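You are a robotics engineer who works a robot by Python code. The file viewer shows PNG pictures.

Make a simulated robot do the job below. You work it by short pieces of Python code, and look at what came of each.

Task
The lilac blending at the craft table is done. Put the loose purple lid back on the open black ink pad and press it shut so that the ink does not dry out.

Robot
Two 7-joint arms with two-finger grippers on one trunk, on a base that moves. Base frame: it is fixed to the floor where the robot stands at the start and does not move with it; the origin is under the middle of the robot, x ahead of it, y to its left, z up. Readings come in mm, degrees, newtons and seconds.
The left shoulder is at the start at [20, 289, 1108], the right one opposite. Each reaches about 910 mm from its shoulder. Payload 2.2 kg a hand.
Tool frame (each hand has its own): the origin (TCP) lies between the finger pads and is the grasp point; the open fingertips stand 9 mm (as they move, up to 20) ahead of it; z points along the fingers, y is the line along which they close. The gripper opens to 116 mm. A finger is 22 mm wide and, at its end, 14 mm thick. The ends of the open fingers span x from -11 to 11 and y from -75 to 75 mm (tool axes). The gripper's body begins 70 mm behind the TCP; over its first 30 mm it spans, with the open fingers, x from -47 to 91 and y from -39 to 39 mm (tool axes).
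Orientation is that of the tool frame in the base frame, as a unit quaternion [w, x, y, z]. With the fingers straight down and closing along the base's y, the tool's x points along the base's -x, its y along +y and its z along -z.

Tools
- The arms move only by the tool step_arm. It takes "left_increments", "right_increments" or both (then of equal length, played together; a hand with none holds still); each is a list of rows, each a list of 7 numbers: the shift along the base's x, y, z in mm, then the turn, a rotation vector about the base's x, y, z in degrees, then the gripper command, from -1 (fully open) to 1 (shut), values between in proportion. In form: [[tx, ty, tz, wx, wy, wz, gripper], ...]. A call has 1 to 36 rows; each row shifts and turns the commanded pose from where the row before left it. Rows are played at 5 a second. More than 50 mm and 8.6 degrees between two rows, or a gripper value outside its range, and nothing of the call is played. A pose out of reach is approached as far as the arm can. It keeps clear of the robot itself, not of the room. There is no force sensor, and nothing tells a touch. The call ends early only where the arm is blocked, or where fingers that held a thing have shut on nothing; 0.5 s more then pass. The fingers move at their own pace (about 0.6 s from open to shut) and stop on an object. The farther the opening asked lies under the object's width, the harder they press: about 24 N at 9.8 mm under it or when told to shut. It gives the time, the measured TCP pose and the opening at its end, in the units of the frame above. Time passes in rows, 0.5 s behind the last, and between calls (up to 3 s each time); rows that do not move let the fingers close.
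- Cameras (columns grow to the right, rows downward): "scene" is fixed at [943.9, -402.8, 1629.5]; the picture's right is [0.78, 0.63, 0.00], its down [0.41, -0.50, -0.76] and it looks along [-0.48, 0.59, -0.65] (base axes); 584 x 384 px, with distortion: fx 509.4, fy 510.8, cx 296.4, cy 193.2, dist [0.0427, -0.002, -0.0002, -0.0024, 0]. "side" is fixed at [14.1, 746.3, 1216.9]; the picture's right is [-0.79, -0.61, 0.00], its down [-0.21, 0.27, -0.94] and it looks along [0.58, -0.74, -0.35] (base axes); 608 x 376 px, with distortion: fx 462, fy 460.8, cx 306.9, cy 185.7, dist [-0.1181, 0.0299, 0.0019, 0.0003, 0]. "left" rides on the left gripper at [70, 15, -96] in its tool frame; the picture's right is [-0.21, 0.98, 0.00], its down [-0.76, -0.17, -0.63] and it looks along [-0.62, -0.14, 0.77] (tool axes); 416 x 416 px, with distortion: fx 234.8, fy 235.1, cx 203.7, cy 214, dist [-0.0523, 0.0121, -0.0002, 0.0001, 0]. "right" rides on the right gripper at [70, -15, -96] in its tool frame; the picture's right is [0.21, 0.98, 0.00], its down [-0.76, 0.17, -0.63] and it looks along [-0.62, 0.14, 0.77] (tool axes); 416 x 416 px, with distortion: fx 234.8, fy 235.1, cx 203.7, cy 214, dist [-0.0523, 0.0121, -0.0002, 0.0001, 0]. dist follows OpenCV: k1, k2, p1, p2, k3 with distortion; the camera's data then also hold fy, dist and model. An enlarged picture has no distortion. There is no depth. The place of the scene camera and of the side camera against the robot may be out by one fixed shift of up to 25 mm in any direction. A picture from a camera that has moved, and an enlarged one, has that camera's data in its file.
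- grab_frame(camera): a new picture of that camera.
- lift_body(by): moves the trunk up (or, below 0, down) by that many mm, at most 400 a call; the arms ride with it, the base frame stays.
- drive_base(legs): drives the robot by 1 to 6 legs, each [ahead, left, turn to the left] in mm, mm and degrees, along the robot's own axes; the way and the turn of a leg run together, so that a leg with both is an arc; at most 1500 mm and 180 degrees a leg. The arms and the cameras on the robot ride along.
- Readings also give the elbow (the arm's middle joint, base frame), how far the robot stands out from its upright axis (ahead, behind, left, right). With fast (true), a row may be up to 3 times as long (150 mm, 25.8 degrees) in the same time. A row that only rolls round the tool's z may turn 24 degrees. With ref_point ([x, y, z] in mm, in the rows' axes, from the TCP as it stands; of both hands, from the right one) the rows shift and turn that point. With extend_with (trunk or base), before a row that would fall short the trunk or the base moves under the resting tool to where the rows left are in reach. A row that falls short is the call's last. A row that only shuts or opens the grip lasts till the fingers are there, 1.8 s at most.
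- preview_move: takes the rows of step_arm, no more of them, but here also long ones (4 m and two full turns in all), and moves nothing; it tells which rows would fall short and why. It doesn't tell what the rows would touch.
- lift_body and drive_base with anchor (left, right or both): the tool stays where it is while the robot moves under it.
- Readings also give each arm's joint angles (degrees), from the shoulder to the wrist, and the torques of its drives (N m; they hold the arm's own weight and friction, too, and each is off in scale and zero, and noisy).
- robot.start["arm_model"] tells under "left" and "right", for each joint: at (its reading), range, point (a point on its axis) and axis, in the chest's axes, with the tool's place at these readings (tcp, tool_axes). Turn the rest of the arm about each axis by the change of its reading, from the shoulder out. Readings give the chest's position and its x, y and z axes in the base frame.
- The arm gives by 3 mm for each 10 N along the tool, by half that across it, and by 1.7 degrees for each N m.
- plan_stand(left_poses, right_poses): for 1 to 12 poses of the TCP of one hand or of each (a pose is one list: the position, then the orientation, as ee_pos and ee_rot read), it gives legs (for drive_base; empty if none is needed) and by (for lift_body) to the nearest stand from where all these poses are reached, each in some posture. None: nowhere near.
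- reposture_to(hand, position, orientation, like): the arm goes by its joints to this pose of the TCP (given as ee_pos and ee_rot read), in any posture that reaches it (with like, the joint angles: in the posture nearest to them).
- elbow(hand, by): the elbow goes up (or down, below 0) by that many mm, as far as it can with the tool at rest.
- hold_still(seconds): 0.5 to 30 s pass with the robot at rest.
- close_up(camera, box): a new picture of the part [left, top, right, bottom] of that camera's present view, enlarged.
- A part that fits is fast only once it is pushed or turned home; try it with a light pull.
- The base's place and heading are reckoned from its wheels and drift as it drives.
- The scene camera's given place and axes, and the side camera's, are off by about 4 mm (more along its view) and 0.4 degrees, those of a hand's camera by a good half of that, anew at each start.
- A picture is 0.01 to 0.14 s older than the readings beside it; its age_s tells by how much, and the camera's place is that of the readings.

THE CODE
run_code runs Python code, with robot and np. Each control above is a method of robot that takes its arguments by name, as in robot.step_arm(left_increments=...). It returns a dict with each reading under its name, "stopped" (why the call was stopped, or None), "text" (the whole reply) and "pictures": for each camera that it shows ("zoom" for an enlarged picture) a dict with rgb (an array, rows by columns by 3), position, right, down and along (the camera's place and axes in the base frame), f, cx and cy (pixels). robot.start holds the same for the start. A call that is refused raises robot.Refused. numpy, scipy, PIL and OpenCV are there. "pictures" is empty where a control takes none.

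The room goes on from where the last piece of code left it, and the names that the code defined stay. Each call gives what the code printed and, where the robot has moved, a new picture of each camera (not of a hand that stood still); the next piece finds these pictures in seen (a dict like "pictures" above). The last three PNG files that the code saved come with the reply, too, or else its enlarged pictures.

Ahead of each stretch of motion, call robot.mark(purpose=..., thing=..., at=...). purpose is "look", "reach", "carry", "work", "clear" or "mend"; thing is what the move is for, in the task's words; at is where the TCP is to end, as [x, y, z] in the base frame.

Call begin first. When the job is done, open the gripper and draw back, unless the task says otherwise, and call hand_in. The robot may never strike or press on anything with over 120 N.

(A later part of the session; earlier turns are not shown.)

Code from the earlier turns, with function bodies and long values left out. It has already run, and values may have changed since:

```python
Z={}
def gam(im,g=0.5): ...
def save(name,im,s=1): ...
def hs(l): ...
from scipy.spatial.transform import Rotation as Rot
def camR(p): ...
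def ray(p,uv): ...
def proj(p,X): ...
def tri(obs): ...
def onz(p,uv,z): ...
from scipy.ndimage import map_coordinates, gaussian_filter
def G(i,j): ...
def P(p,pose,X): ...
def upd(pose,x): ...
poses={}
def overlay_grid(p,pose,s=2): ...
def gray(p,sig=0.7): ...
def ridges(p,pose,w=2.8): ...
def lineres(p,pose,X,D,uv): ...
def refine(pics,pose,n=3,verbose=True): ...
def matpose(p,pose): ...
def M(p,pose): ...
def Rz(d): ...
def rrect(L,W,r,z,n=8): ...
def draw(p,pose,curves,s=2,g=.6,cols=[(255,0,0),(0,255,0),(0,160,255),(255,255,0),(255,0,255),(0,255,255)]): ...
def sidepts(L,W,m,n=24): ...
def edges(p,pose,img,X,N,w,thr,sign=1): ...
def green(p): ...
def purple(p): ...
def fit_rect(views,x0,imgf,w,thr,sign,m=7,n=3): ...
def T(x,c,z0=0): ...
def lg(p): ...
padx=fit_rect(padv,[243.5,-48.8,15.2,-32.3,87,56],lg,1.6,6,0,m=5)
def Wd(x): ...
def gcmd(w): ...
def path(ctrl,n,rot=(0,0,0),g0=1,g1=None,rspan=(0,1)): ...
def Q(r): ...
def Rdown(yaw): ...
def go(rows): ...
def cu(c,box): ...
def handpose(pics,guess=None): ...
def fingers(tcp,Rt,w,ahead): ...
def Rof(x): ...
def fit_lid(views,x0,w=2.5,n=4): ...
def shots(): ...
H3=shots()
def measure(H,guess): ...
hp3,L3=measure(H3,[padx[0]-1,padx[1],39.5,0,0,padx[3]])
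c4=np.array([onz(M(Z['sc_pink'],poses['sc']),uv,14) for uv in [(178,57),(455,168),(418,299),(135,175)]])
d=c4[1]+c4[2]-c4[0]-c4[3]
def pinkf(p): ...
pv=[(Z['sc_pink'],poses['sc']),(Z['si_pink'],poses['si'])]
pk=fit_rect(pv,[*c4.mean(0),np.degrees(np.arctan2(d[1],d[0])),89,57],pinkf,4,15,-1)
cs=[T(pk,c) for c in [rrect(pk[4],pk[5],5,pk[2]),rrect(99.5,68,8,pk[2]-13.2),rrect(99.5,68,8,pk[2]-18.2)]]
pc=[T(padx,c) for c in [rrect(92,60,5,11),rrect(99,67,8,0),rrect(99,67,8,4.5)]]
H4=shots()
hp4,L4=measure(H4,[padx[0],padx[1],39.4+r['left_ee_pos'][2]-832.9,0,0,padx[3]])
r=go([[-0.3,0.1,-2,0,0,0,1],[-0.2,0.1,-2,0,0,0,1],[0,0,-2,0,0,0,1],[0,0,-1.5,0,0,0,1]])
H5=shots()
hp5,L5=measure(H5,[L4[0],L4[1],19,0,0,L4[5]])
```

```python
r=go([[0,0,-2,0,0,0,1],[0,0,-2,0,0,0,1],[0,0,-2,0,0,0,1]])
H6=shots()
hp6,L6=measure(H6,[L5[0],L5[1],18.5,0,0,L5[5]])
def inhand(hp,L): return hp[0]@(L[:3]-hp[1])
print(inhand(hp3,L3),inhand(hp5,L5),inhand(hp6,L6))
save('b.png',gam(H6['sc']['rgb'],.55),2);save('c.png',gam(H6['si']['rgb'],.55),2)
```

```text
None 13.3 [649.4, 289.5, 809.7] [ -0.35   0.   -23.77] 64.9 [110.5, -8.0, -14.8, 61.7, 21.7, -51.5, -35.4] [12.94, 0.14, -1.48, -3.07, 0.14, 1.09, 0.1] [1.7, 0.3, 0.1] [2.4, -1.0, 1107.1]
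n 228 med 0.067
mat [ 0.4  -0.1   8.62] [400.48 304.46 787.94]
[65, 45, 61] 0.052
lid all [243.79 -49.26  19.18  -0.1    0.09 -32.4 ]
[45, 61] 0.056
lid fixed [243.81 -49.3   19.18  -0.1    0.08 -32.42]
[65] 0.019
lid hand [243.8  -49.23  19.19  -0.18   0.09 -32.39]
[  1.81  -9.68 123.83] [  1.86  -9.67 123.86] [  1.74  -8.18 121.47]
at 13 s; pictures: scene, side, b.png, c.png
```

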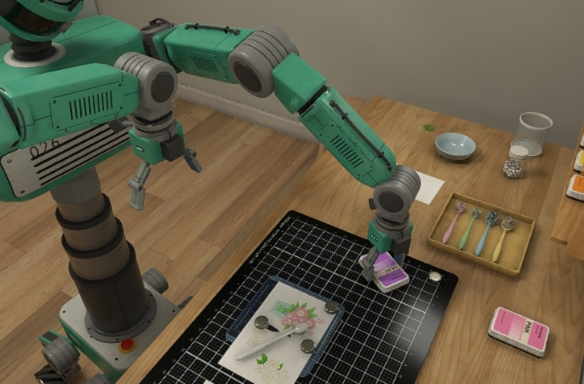

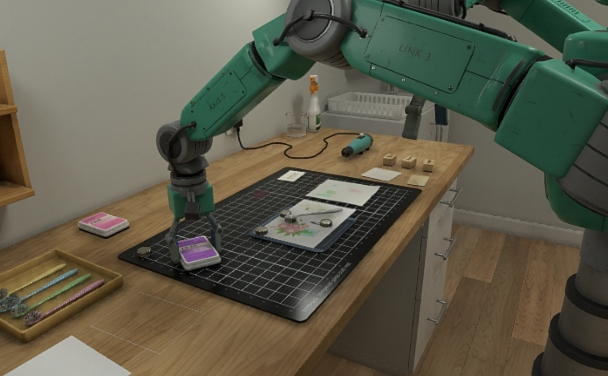

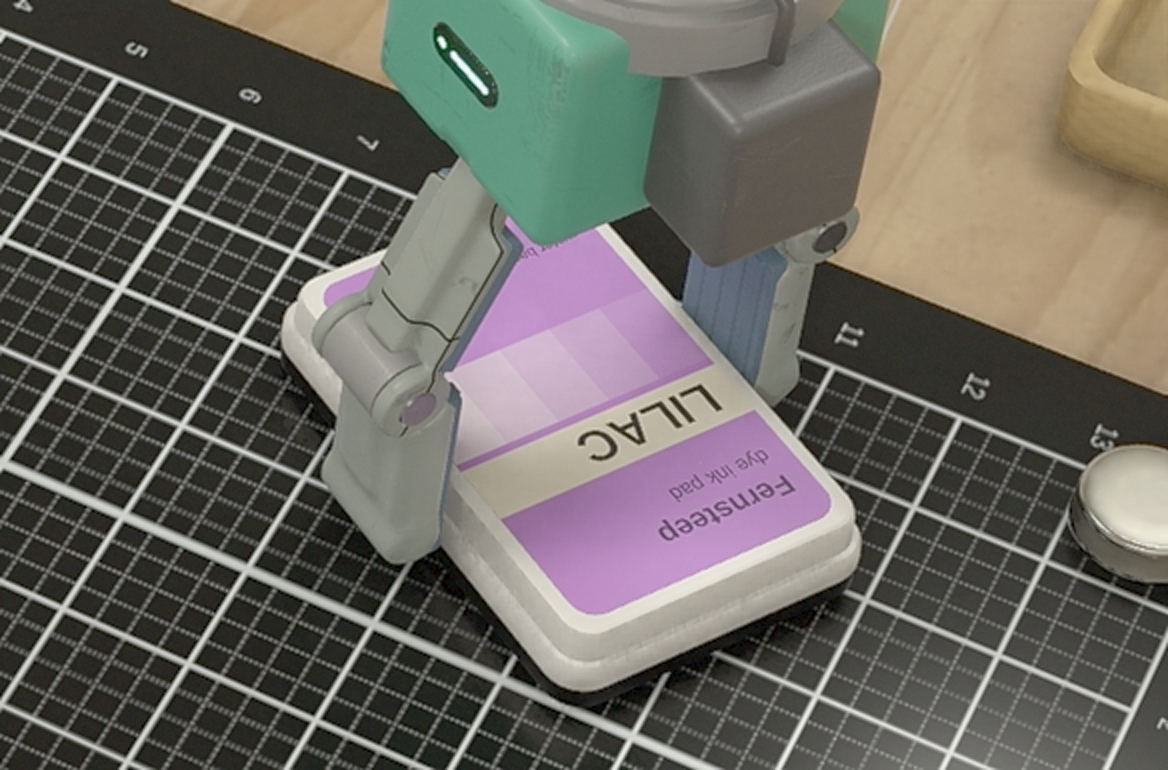

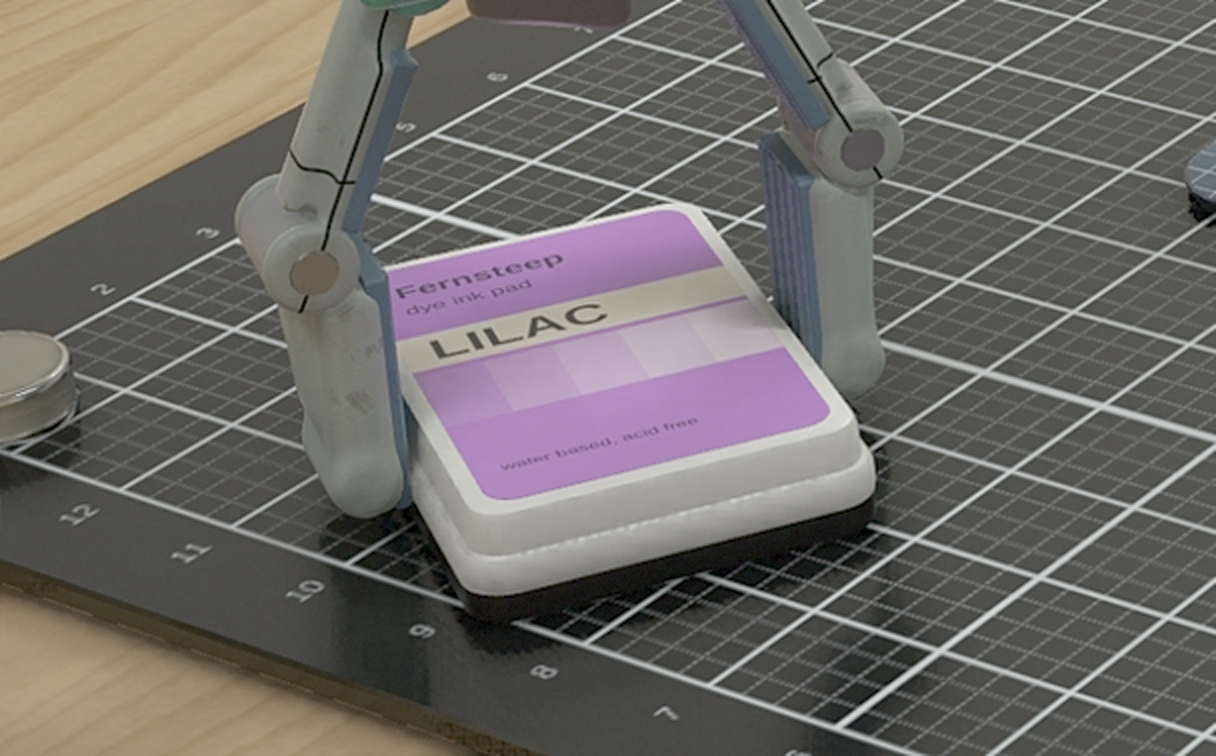

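```python
robot.mark(purpose='work',thing='purple lid',at=[648.6,289.9,825.0])
g=gcmd(78)
rows=[[0,0,5,0,0,0,1],[0,0,5,0,0,0,1],[0,0,0,0,0,0,g],[0,0,7,0,0,0,g],[0,0,11,0,0,0,g],[0,0,7,0,0,0,g],[0,0,0,0,0,0,1]]
r=go(rows)
H7=shots()
hp7,L7=measure(H7,[L6[0],L6[1],19.5,0,0,L6[5]])
save('a.png',gam(H7['l2']['rgb'],.55),2);save('b.png',gam(H7['sc']['rgb'],.55),2);save('c.png',gam(H7['si']['rgb'],.55),2)
```

```text
None 16.3 [648.5, 291.2, 832.2] [ -0.35   0.35 -23.77] 0.0 [113.7, -8.1, -14.4, 63.7, 21.2, -52.8, -35.5] [24.19, -0.11, -3.19, -6.92, -0.05, 0.02, 0.04] [1.8, 0.3, 0.1] [5.2, 1.4, 1106.8]
n 300 med 0.086
mat [ 0.41 -0.06  8.76] [401.1  303.66 787.1 ]
[48, 50, 54] 0.057
lid all [243.97 -49.27  19.44  -0.02  -0.05 -32.38]
[50, 54] 0.053
lid fixed [243.98 -49.28  19.44  -0.03  -0.05 -32.38]
[48] 0.037
lid hand [243.99 -49.24  19.42   0.07  -0.08 -32.31]
at 16 s; pictures: scene, left, side, a.png, b.png, c.png
```

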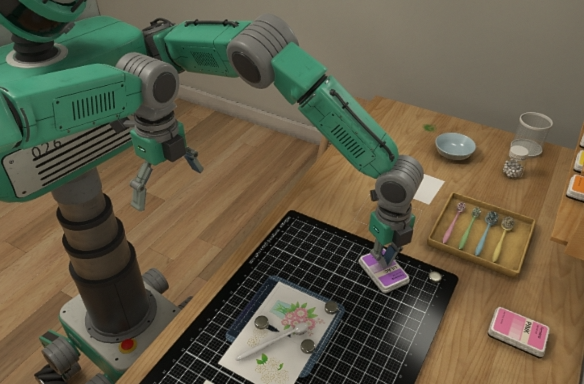

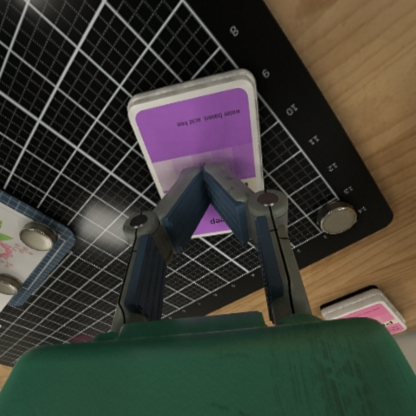

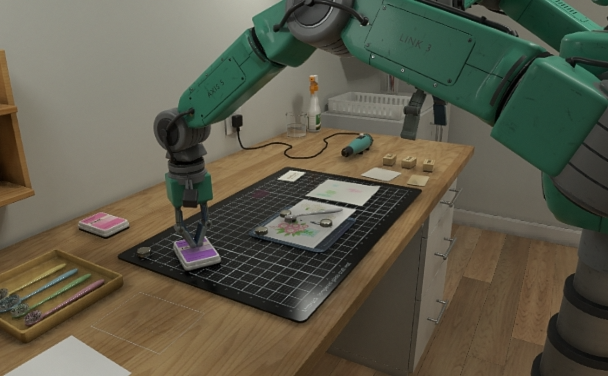

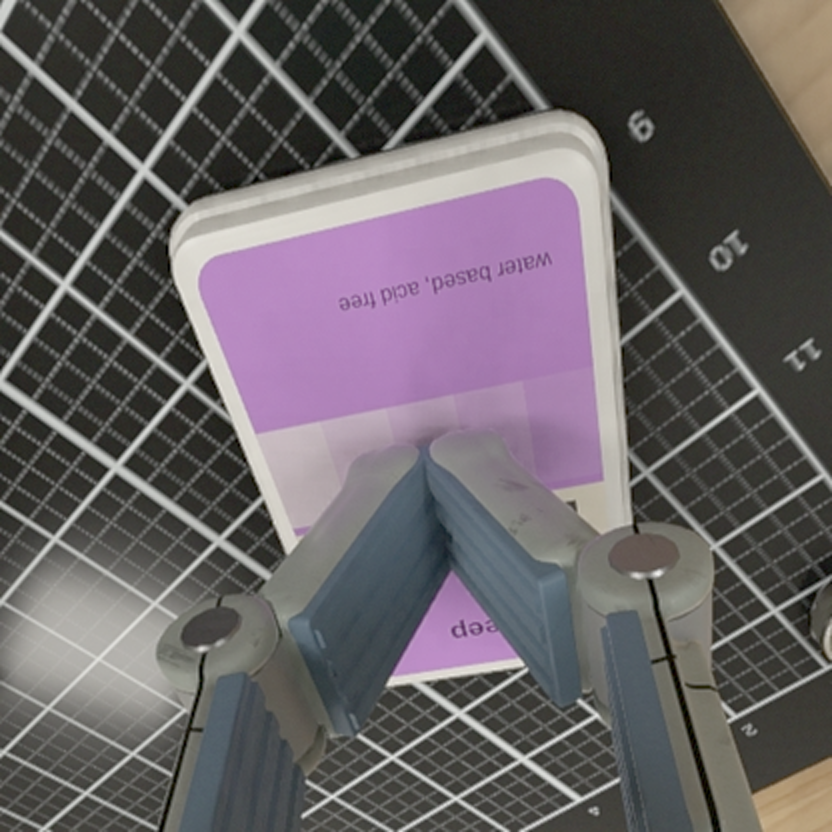

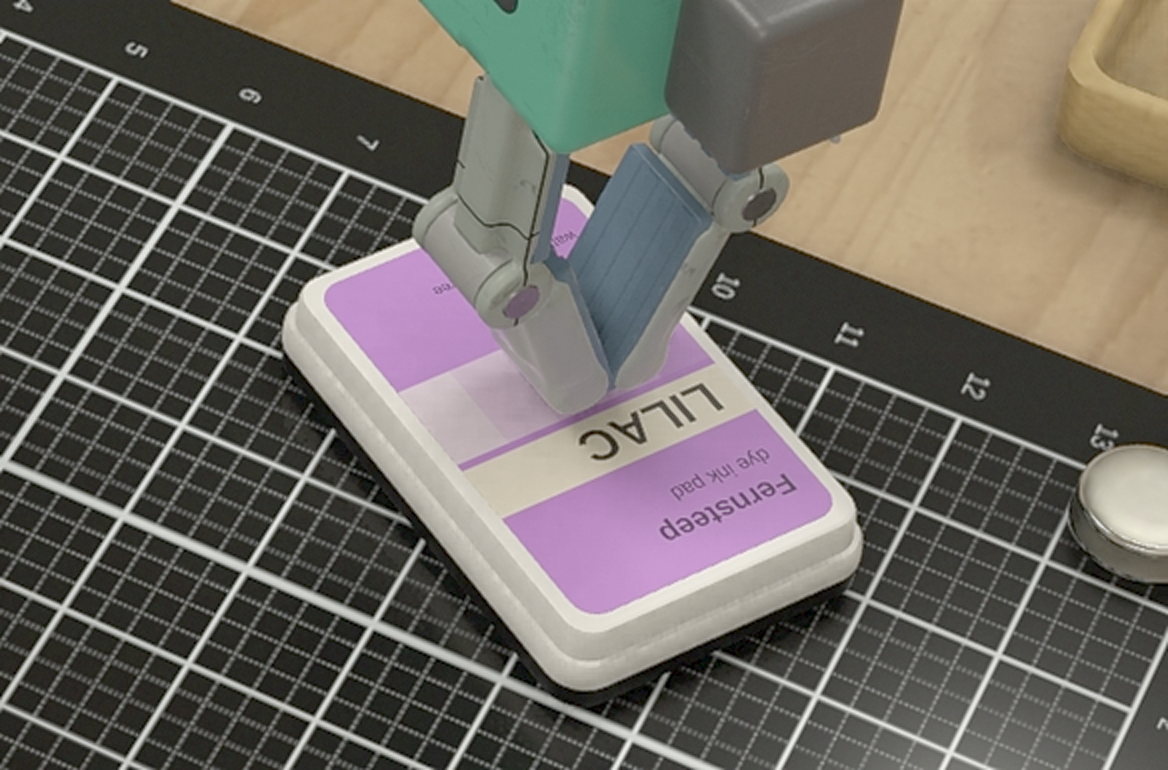

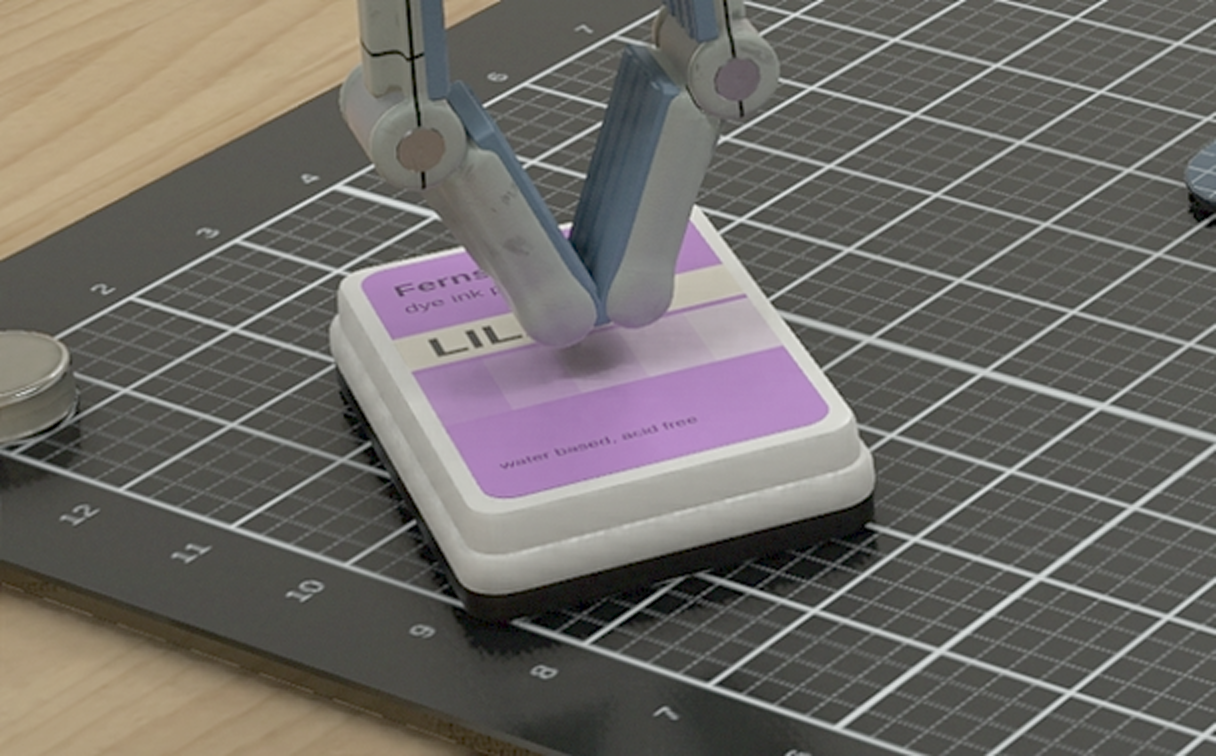

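```python
tip,e=tri([(M(H7['l2'],hp7),(424/2,447/2)),(M(H7['si'],poses['si']),(602/2,325/2))]);print(tip,e)
dz=float(np.clip(tip[2]-1,24,29))-18.1+18;print(dz)
rows=path([[0,0,0],[0,0,-dz]],8,(0,0,0),1,1)
r=go(rows)
H8=shots()
hp8,L8=measure(H8,[L7[0],L7[1],18.5,0,0,L7[5]]);print(hp8[1]-hp7[1])
save('b.png',gam(H8['sc']['rgb'],.55),2);save('c.png',gam(H8['si']['rgb'],.55),2)
```

```text
[233.63 -42.25  28.95] [0.0, 0.0]
27.850461301013485
None 18.0 [648.6, 290.7, 822.0] [ -0.12  -0.23 -23.65] 0.0 [111.7, -7.7, -14.4, 62.1, 21.0, -52.1, -35.2] [7.23, 0.2, -0.14, -1.35, 0.23, 1.29, 0.11] [1.7, 0.3, 0.1] [-0.9, -1.5, 1106.8]
n 285 med 0.082
mat [ 0.44 -0.12  8.6 ] [399.54 303.9  788.08]
[49, 48, 54] 0.065
lid all [244.51 -49.23  19.1   -0.25   0.13 -32.35]
[48, 54] 0.068
lid fixed [244.53 -49.25  19.1   -0.27   0.11 -32.34]
[49] 0.028
lid hand [244.53 -49.2   19.08  -0.15   0.12 -32.29]
[-0.94  0.41 -9.98]
at 18 s; pictures: scene, left, side, b.png, c.png
```

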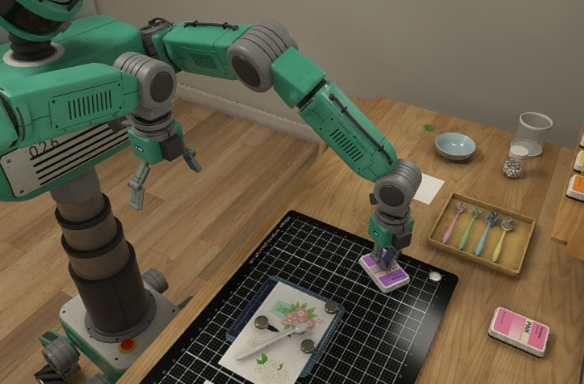

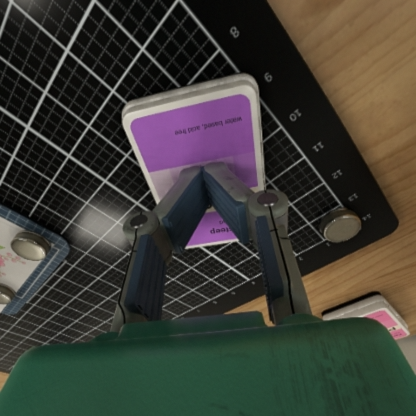

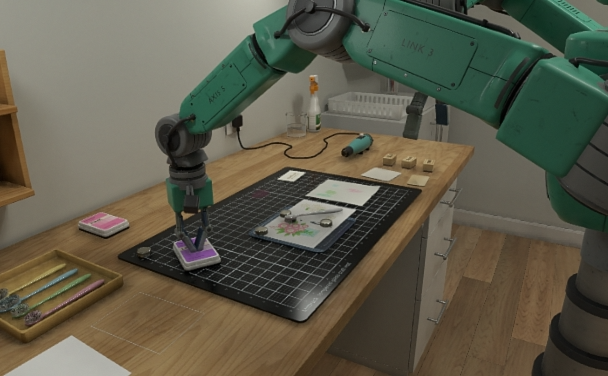

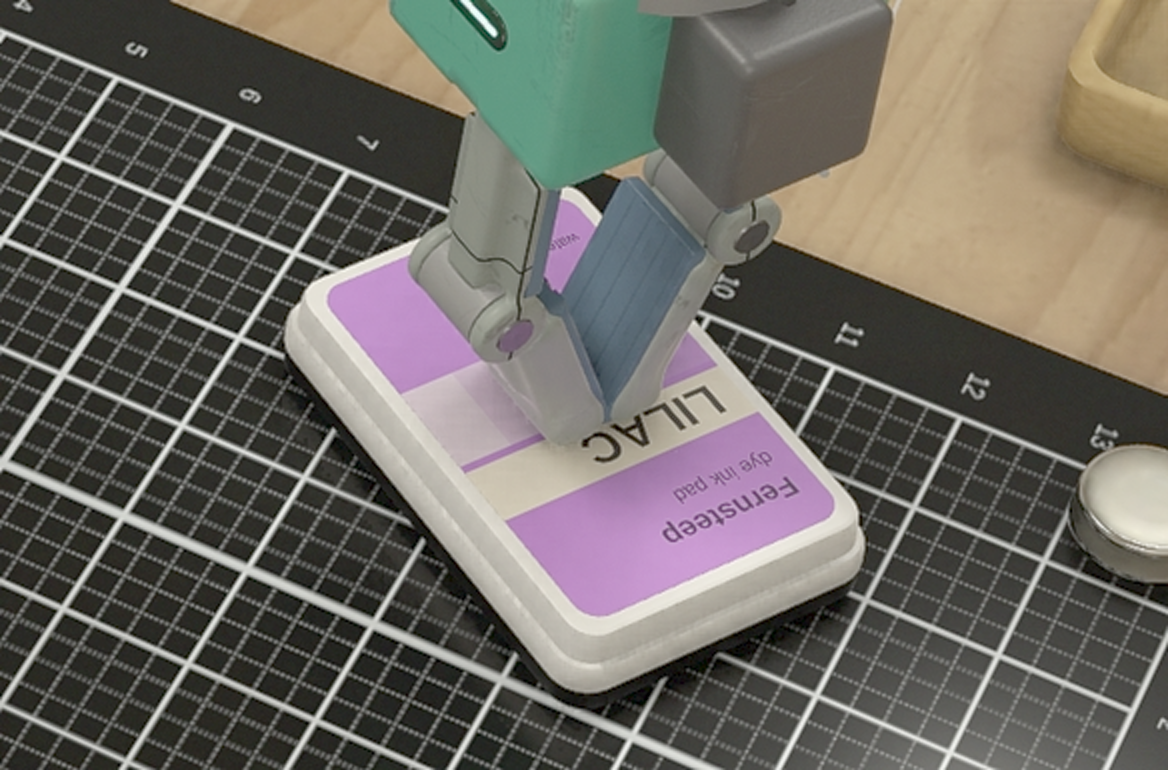

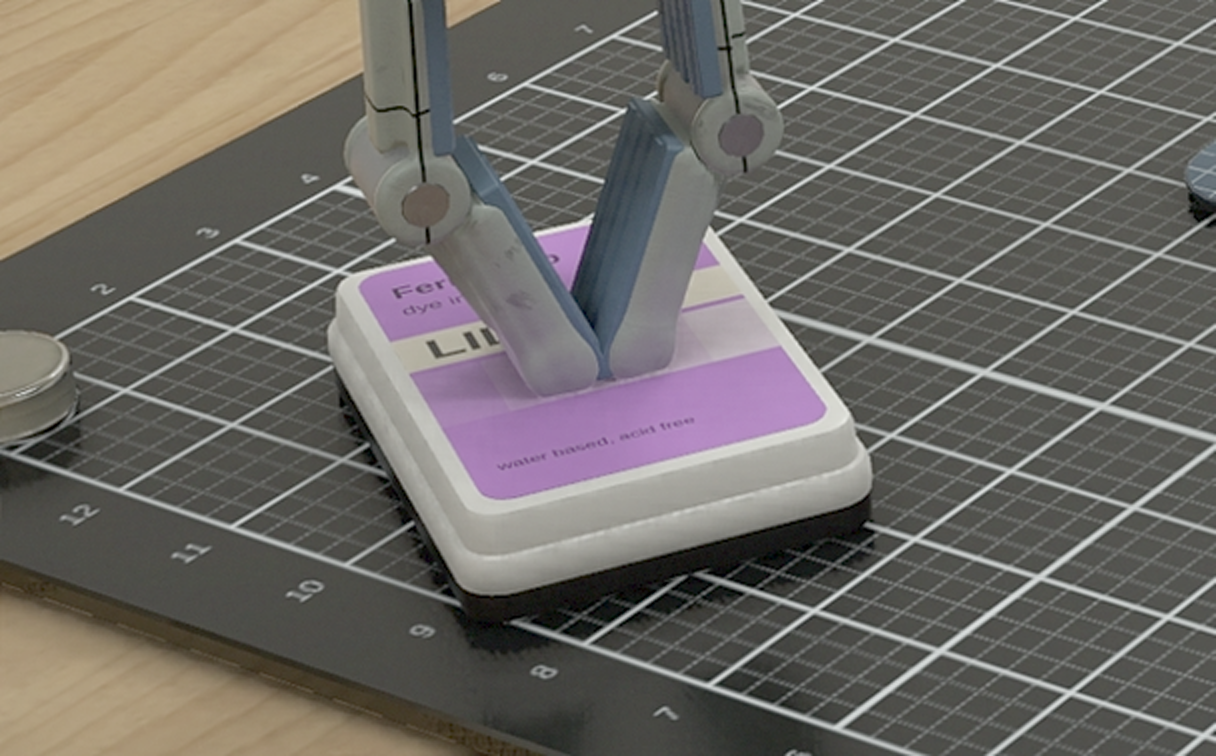

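```python
A=cu('side',[165,235,235,279]);B=cu('side',[68,203,138,247])
def lidcurves(L,hs_=(13.2,)):
    return [rrect(99.5,68,8,-h)@Rof(L).T+L[:3] for h in hs_]
PK=np.array([*pk[:3],0,0,pk[3]])
# vertical profiles along the near faces
import matplotlib; matplotlib.use('Agg'); import matplotlib.pyplot as plt
def prof(p,pose,L,face):
    g=p['rgb'].astype(float).mean(2);zs=np.linspace(2,-24,131);out=[]
    for z in zs:
        t=np.linspace(-1,1,60)
        X={'-x':np.c_[-49.75+0*t,24*t,z+0*t],'+x':np.c_[49.75+0*t,24*t,z+0*t],'+y':np.c_[40*t,33.9+0*t,z+0*t],'-y':np.c_[40*t,-33.9+0*t,z+0*t]}[face]
        uv=P(p,pose,X@Rof(L).T+L[:3]);out.append(map_coordinates(g,[uv[:,1],uv[:,0]],order=1).mean())
    return zs,np.array(out)
fig,ax=plt.subplots(2,2,figsize=(13,8))
for a,(c,f) in zip(ax.ravel(),[('si','-x'),('si','+y'),('sc','+x'),('sc','-y')]):
    a.plot(*prof(H8[c],poses[c],L8,f),label='lilac');a.plot(*prof(Z[c+'_pink'],poses[c],PK,f),label='pink');a.set_title(c+f);a.set_xticks(range(-24,3,2));a.grid();a.legend()
plt.savefig('a.png')
save('b.png',np.vstack([gam(A['rgb'],.5),gam(B['rgb'],.5)]),2)
# table height by stencil corners
for s_,i_ in [((580,131),(475,615)),((864,223),(156,517))]:
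    print(tri([(M(Z['sc_mat'],poses['sc']),np.array(s_)/2-.25),(M(Z['si_mat'],poses['si']),np.array(i_)/2-.25)]))
```

```text
Traceback (most recent call last):
  File "code20", line 7, in <module>
    import matplotlib; matplotlib.use('Agg'); import matplotlib.pyplot as plt
    ^^^^^^^^^^^^^^^^^
ModuleNotFoundError: No module named 'matplotlib'
at 18 s; pictures: 073_zoom.png, 074_zoom.png
```

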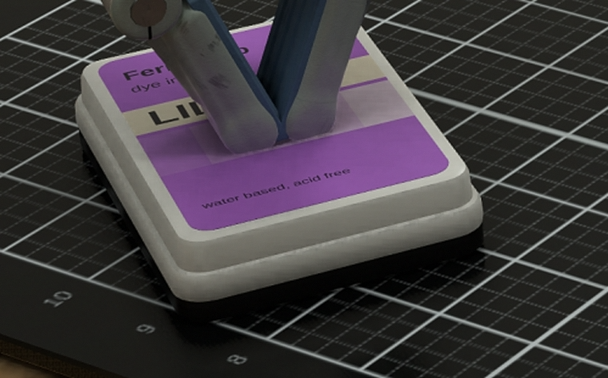

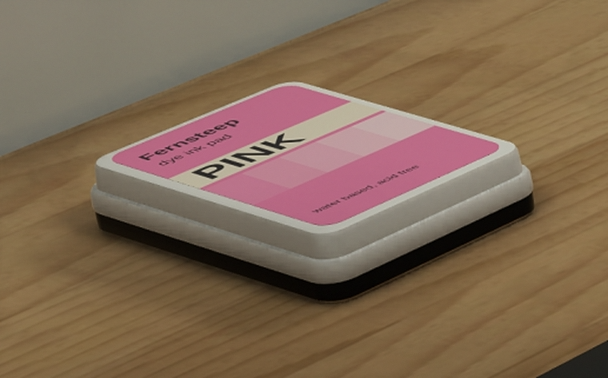

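```python
def prof(p,pose,L,face):
    g=p['rgb'].astype(float).mean(2);zs=np.arange(-12,-21.1,-.5);out=[]
    for z in zs:
        t=np.linspace(-1,1,200)
        X={'-x':np.c_[-49.75+0*t,24*t,z+0*t],'+x':np.c_[49.75+0*t,24*t,z+0*t],'+y':np.c_[40*t,33.9+0*t,z+0*t],'-y':np.c_[40*t,-33.9+0*t,z+0*t]}[face]
        uv=P(p,pose,X@Rof(L).T+L[:3]);out.append(map_coordinates(g,[uv[:,1],uv[:,0]],order=1).mean())
    return ' '.join('%5.0f'%v for v in out)
print('           ',' '.join('%5.1f'%v for v in np.arange(-12,-21.1,-.5)))
for c,f in [('si','-x'),('si','+y'),('sc','+x'),('sc','-y')]:
    print(c,f,'lilac',prof(A if c=='si' else H8[c],poses[c],L8,f));print(c,f,'pink ',prof(B if c=='si' else Z[c+'_pink'],poses[c],PK,f))
save('b.png',np.vstack([gam(A['rgb'],.45),gam(B['rgb'],.45)]),2)
for s_,i_ in [((580,131),(475,615)),((864,223),(156,517))]:
    print(tri([(M(Z['sc_mat'],poses['sc']),np.array(s_)/2-.25),(M(Z['si_mat'],poses['si']),np.array(i_)/2-.25)]))
```

```text
-12.0 -12.5 -13.0 -13.5 -14.0 -14.5 -15.0 -15.5 -16.0 -16.5 -17.0 -17.5 -18.0 -18.5 -19.0 -19.5 -20.0 -20.5 -21.0
si -x lilac    81    75    68    58     3     5     4     3     3     3     3     3     2     5     5     7    13    15    17
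si -x pink    104    99    95    70     5     6     6     6     6     6     6     6     4    27    41    46    64    71    77
si +y lilac    84    85    79    51    19     6     8     9    10    11    11    11    10    10    11    11    11    12    12
si +y pink     82    78    80    42     5     9     8     9     9    10    10    10    11    27    33    37    45    52    57
sc +x lilac    99    97   100    97    63    21     3     3     3     4     4     4     4     6     8     9    10    10    10
sc +x pink     98   106   114   125   135   145   154   159   163   164   164   163   163   163   163   163   164   163   163
sc -y lilac   120   118   116    89    42    10     3     4     5     5     5     6    10    14    16    16    16    16    17
sc -y pink    112   108   112    78    19     5     6     6     6     6     6     5    16    48    58    60    63    67    71
(array([118.48,  73.62,  -6.33]), [0.1, 0.1])
(array([255.89,  83.83,  -6.26]), [0.0, 0.0])
at 18 s; pictures: b.png
```

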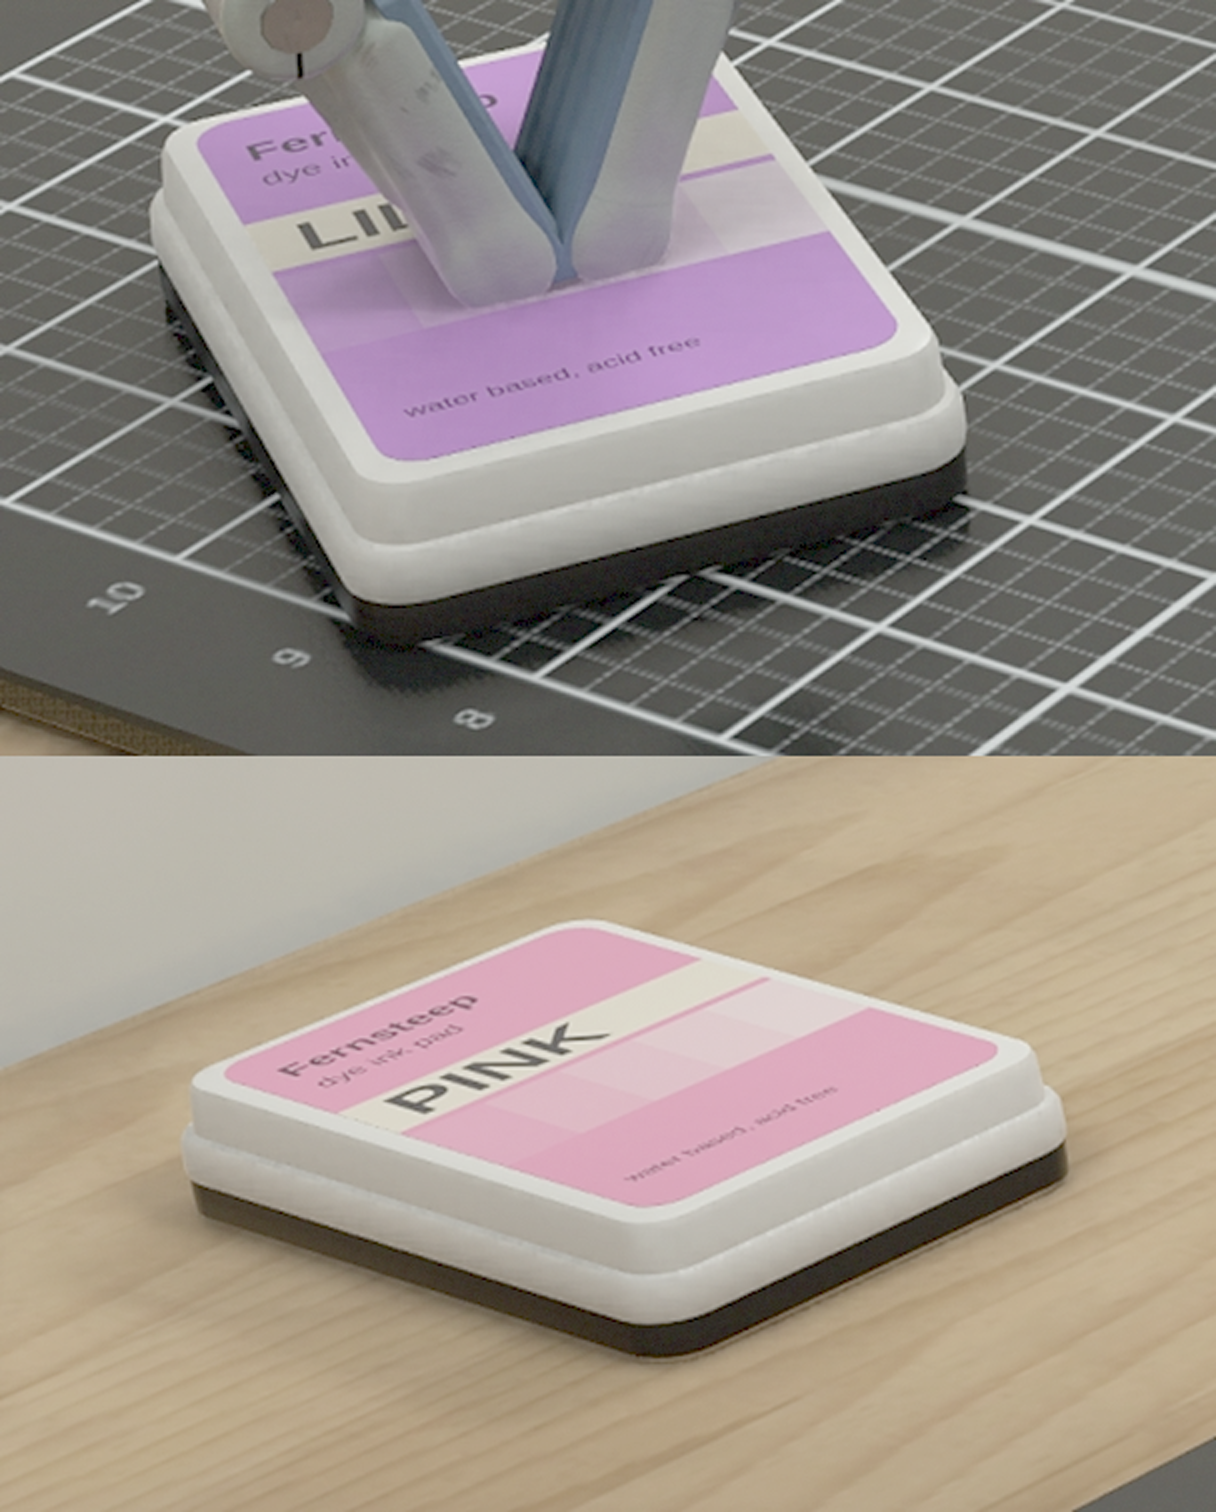

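```python
dzg=float(hp5[1][2]-hp7[1][2]+0.5);print(dzg, hp5[1]-hp7[1])
robot.mark(purpose='work',thing='purple lid',at=[648.8,290.3,819.0])
g=gcmd(80)
rows=path([[0,0,0],[0,0,dz-1]],4,(0,0,0),1,1)+[[0,0,0,0,0,0,g]]+path([[0,0,0],[0.5,0,dzg+1]],4,(0,0,0),g,g)+[[0,0,0,0,0,0,1]]
r=go(rows)
H9=shots()
hp9,L9=measure(H9,[L8[0],L8[1],19.4,0,0,L8[5]]);print(inhand(hp9,L9),inhand(hp3,L3))
save('b.png',gam(H9['sc']['rgb'],.55),2);save('c.png',gam(H9['si']['rgb'],.55),2)
```

```text
-19.005736826335948 [ -1.06  -1.13 -19.51]
None 22.3 [648.3, 290.2, 814.2] [ -0.35   0.12 -23.65] 64.1 [111.8, -7.8, -13.8, 63.2, 20.5, -51.1, -34.9] [24.78, -0.04, -3.13, -7.01, -0.02, 0.11, 0.03] [1.8, 0.3, 0.1] [5.3, 0.8, 1106.9]
n 238 med 0.067
mat [ 0.48 -0.05  8.63] [401.25 305.2  788.02]
[65, 44, 60] 0.078
lid all [244.67 -50.29  19.67   0.27  -0.15 -32.34]
[43, 60] 0.065
lid fixed [244.69 -50.32  19.68   0.27  -0.16 -32.37]
[65] 0.031
lid hand [244.69 -50.26  19.65   0.17  -0.18 -32.32]
[  2.1   -8.79 125.  ] [  1.81  -9.68 123.83]
at 22 s; pictures: scene, left, side, b.png, c.png
```

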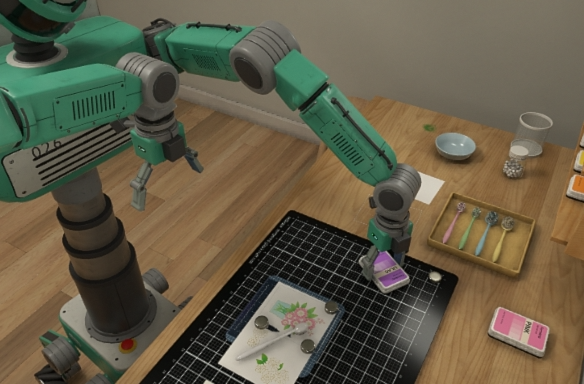

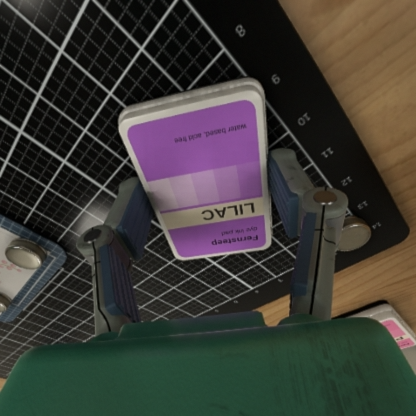

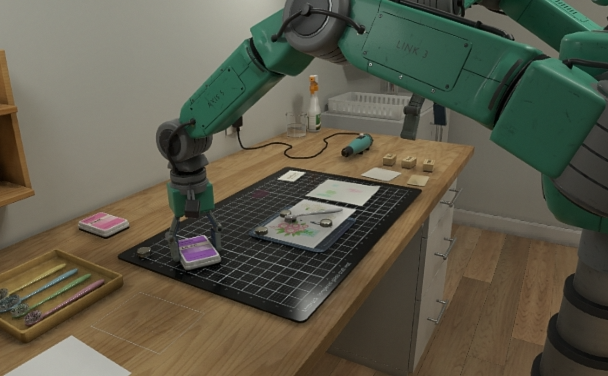

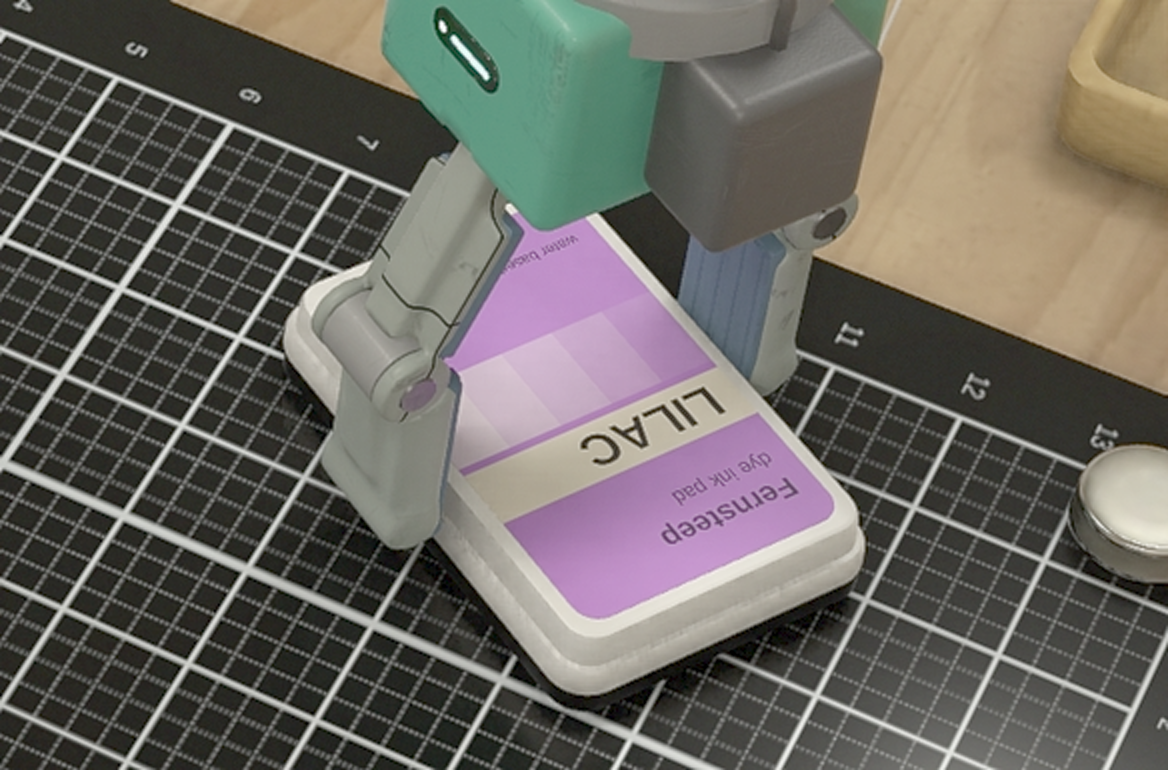

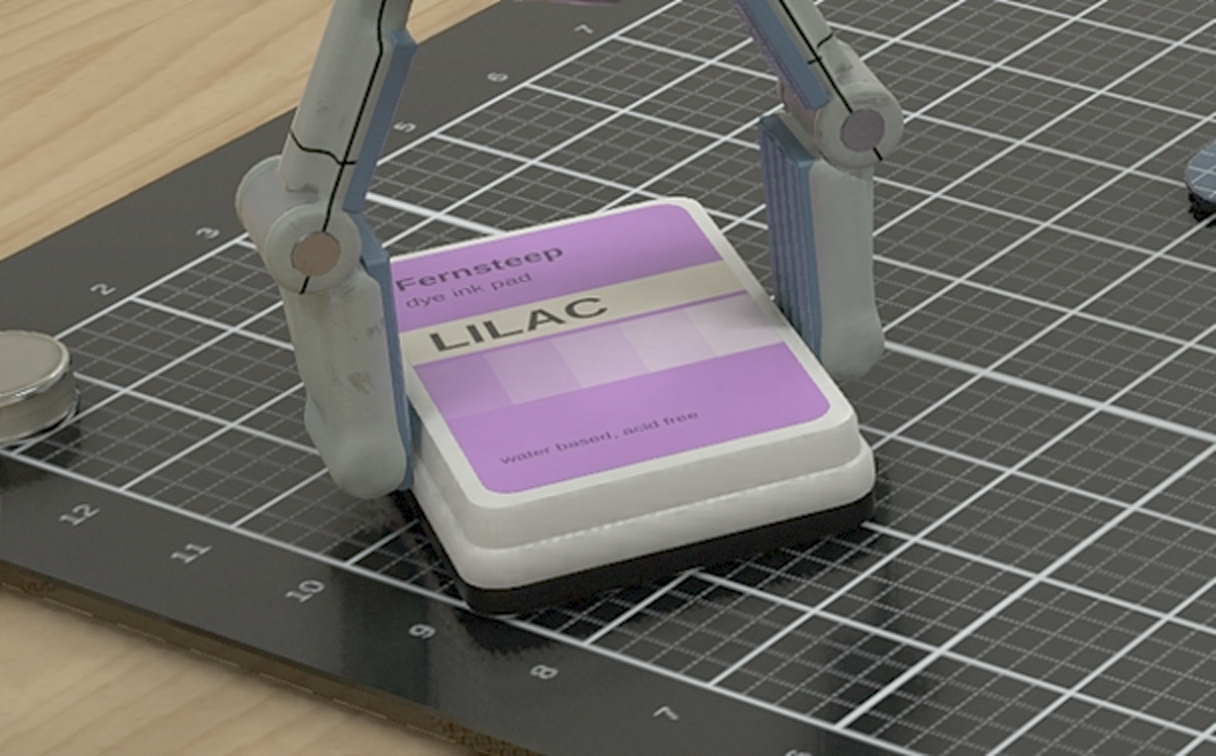

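```python
r=go(path([[0,0,0],[0,0,6]],3,(0,0,0),1,1))
H10=shots()
hp10,L10=measure(H10,[L9[0],L9[1],25.5,0,0,L9[5]])
for c,f in [('si','-x'),('sc','-y')]: print(prof(H10[c],poses[c],L10,f))
save('b.png',gam(H10['sc']['rgb'],.5),2);save('c.png',gam(H10['si']['rgb'],.5),2)
```

```text
None 23.3 [647.2, 290.5, 819.5] [ -0.23   0.12 -23.65] 64.1 [112.4, -7.8, -13.8, 63.4, 20.4, -51.5, -34.9] [24.99, -0.27, -3.01, -7.1, -0.01, 0.02, 0.09] [1.8, 0.3, 0.1] [5.4, 0.8, 1106.9]
n 259 med 0.074
mat [ 0.44 -0.05  8.71] [400.5  303.57 788.16]
[66, 45, 60] 0.082
lid all [245.11 -49.7   25.38   0.29  -0.15 -32.34]
[46, 60] 0.066
lid fixed [245.14 -49.74  25.39   0.29  -0.17 -32.36]
[66] 0.03
lid hand [245.14 -49.67  25.32   0.17  -0.21 -32.32]
   87    81    76    56     6     4     5     4     4     4     4     3     3     5     3     1     1     1     1
   96    96    95    81    55    36    33    33    33    33    33    33    33    34    33    33    34    34    35
at 23 s; pictures: scene, left, side, b.png, c.png
```

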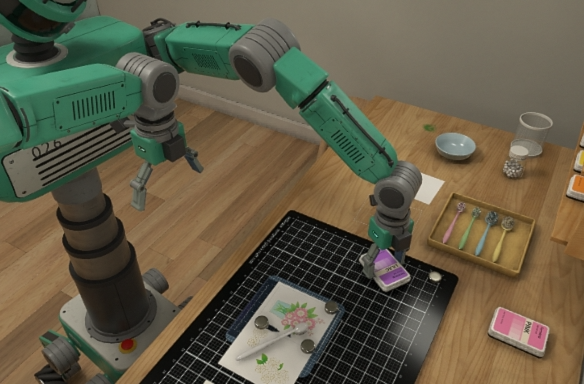

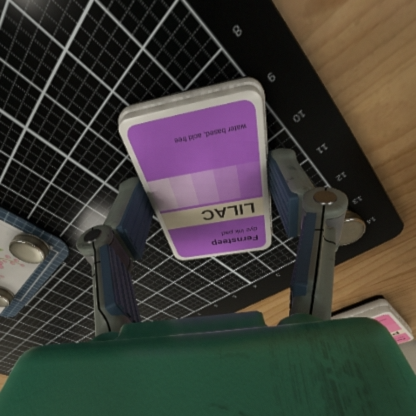

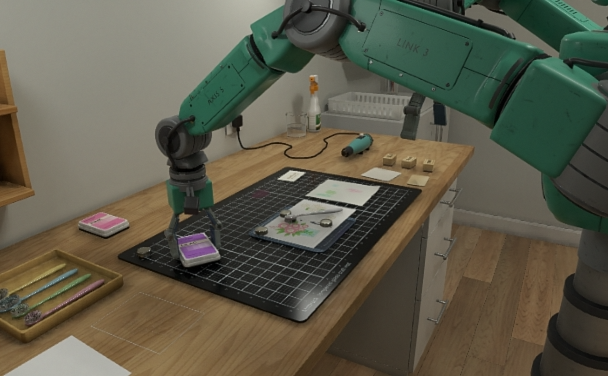

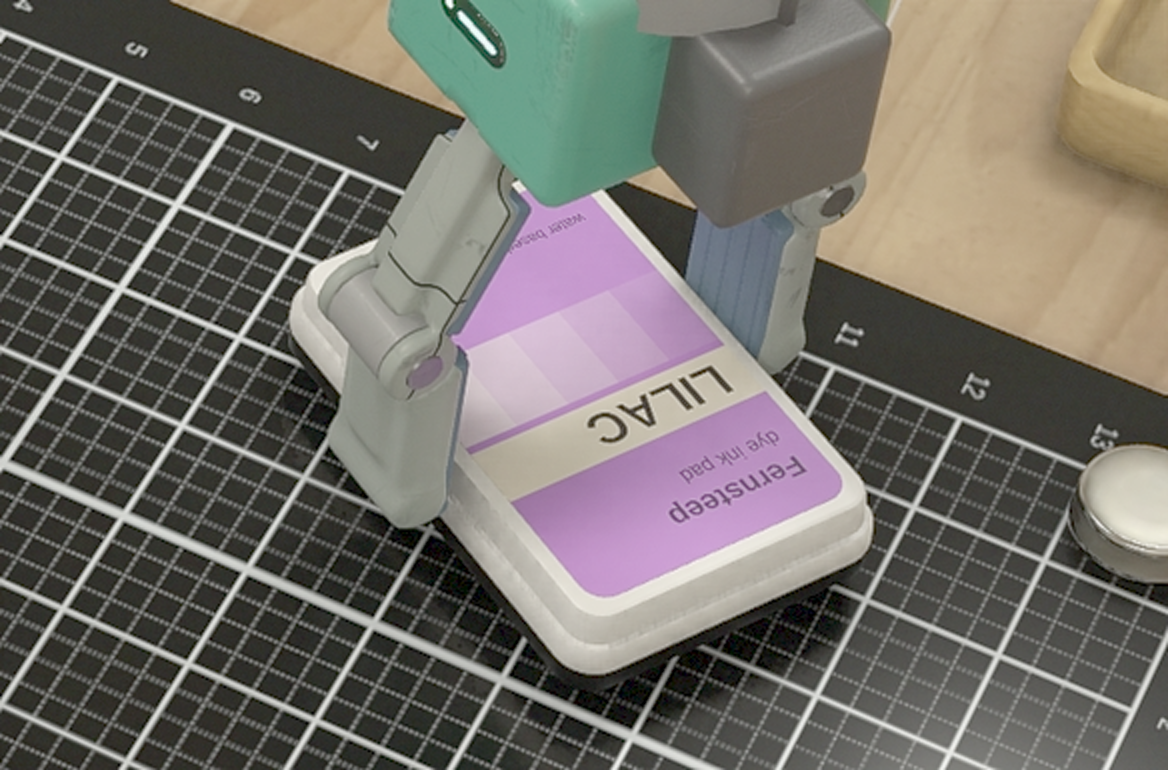

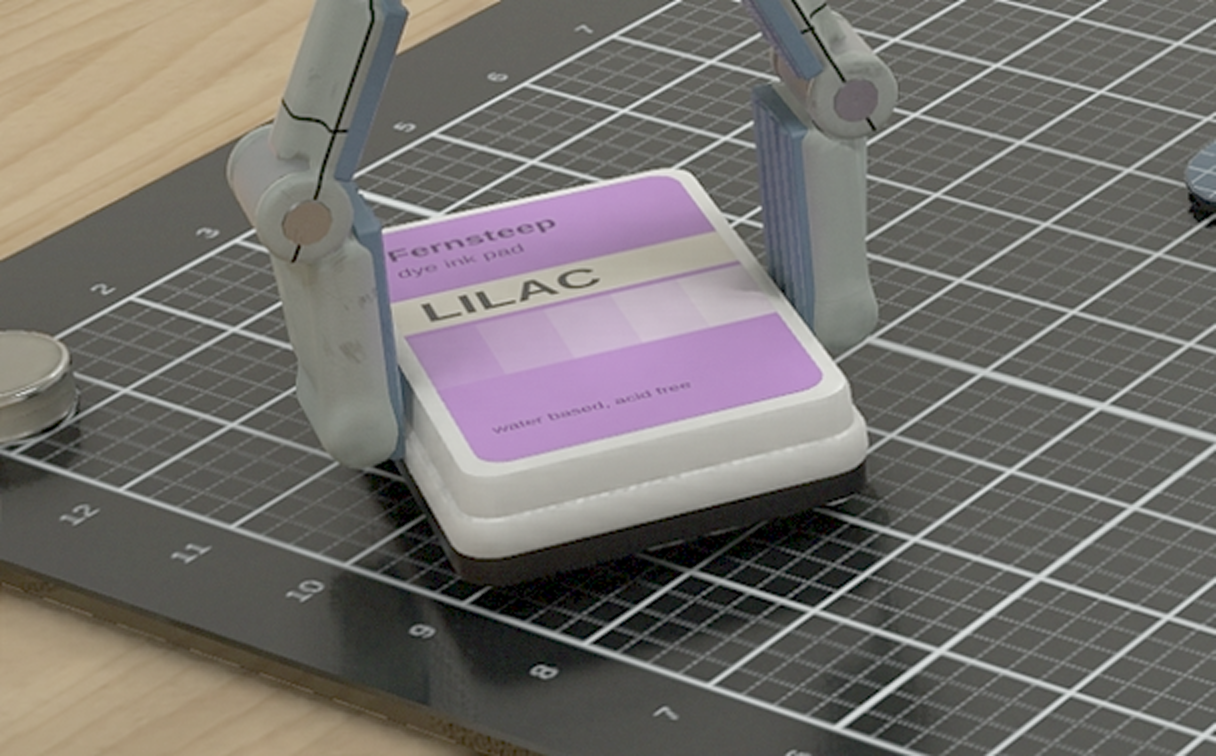

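```python
robot.mark(purpose='carry',thing='shut ink pad',at=[648.0,290.3,813.0])
r=go(path([[0,0,0],[-0.5,0,-7.2]],3,(0,0,0),1,1))
robot.mark(purpose='clear',thing='purple lid',at=[568.0,320.0,963.0])
g=gcmd(90)
r=go([[0,0,0,0,0,0,g]]+path([[0,0,0],[0,0,90],[-80,30,150]],9,(0,0,0),g,-1))
F={'sc':cu('scene',[338,232,432,300]),'si':cu('side',[148,218,248,284])}
print(fit_lid([(F['sc'],poses['sc']),(F['si'],poses['si'])],L9,w=4))
save('b.png',hs([gam(F['sc']['rgb'],.55),gam(F['si']['rgb'],.55)]))
```

```text
None 24.3 [649.0, 289.8, 813.2] [ -0.35   0.12 -23.77] 64.1 [111.7, -7.7, -13.7, 62.9, 20.4, -51.2, -34.9] [22.53, 0.13, -2.04, -5.67, 0.1, 0.01, 0.03] [1.8, 0.3, 0.1] [4.9, 0.7, 1106.9]
None 27.3 [566.4, 320.8, 960.4] [ -0.12  -0.12 -23.9 ] 114.6 [137.4, -8.1, -14.2, 88.3, 19.9, -52.3, -41.4] [19.48, 0.26, -3.6, -7.44, -0.13, -0.04, 0.1] [1.8, 0.3, 0.1] [4.7, 1.0, 1107.7]
[68, 68] 0.055
[244.63 -49.85  19.44  -0.02  -0.03 -32.4 ]
at 27 s; pictures: scene, left, side, b.png
```

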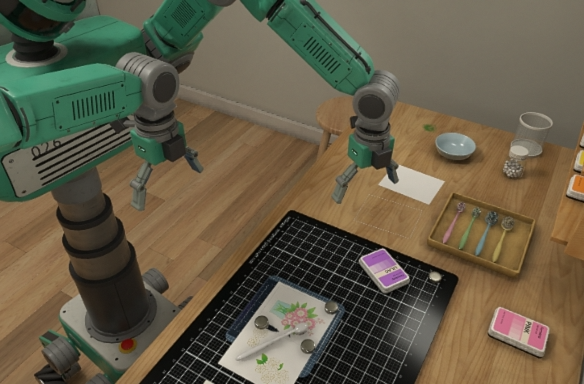

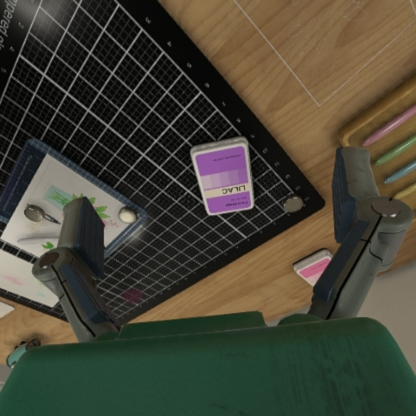

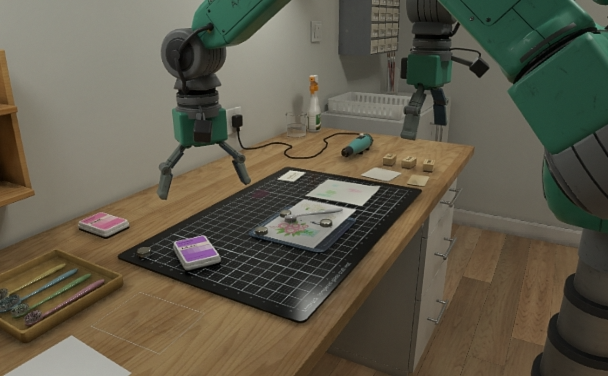

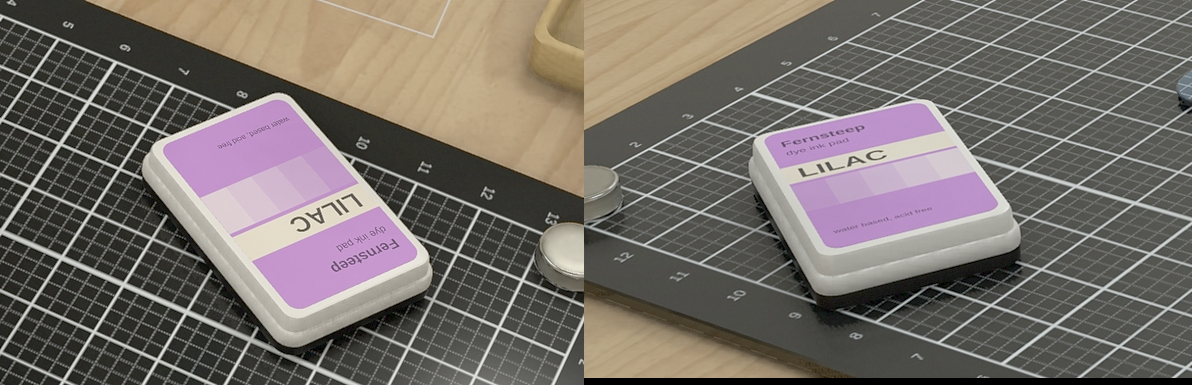

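Request:
hand_in()

```text
Handed in.
```

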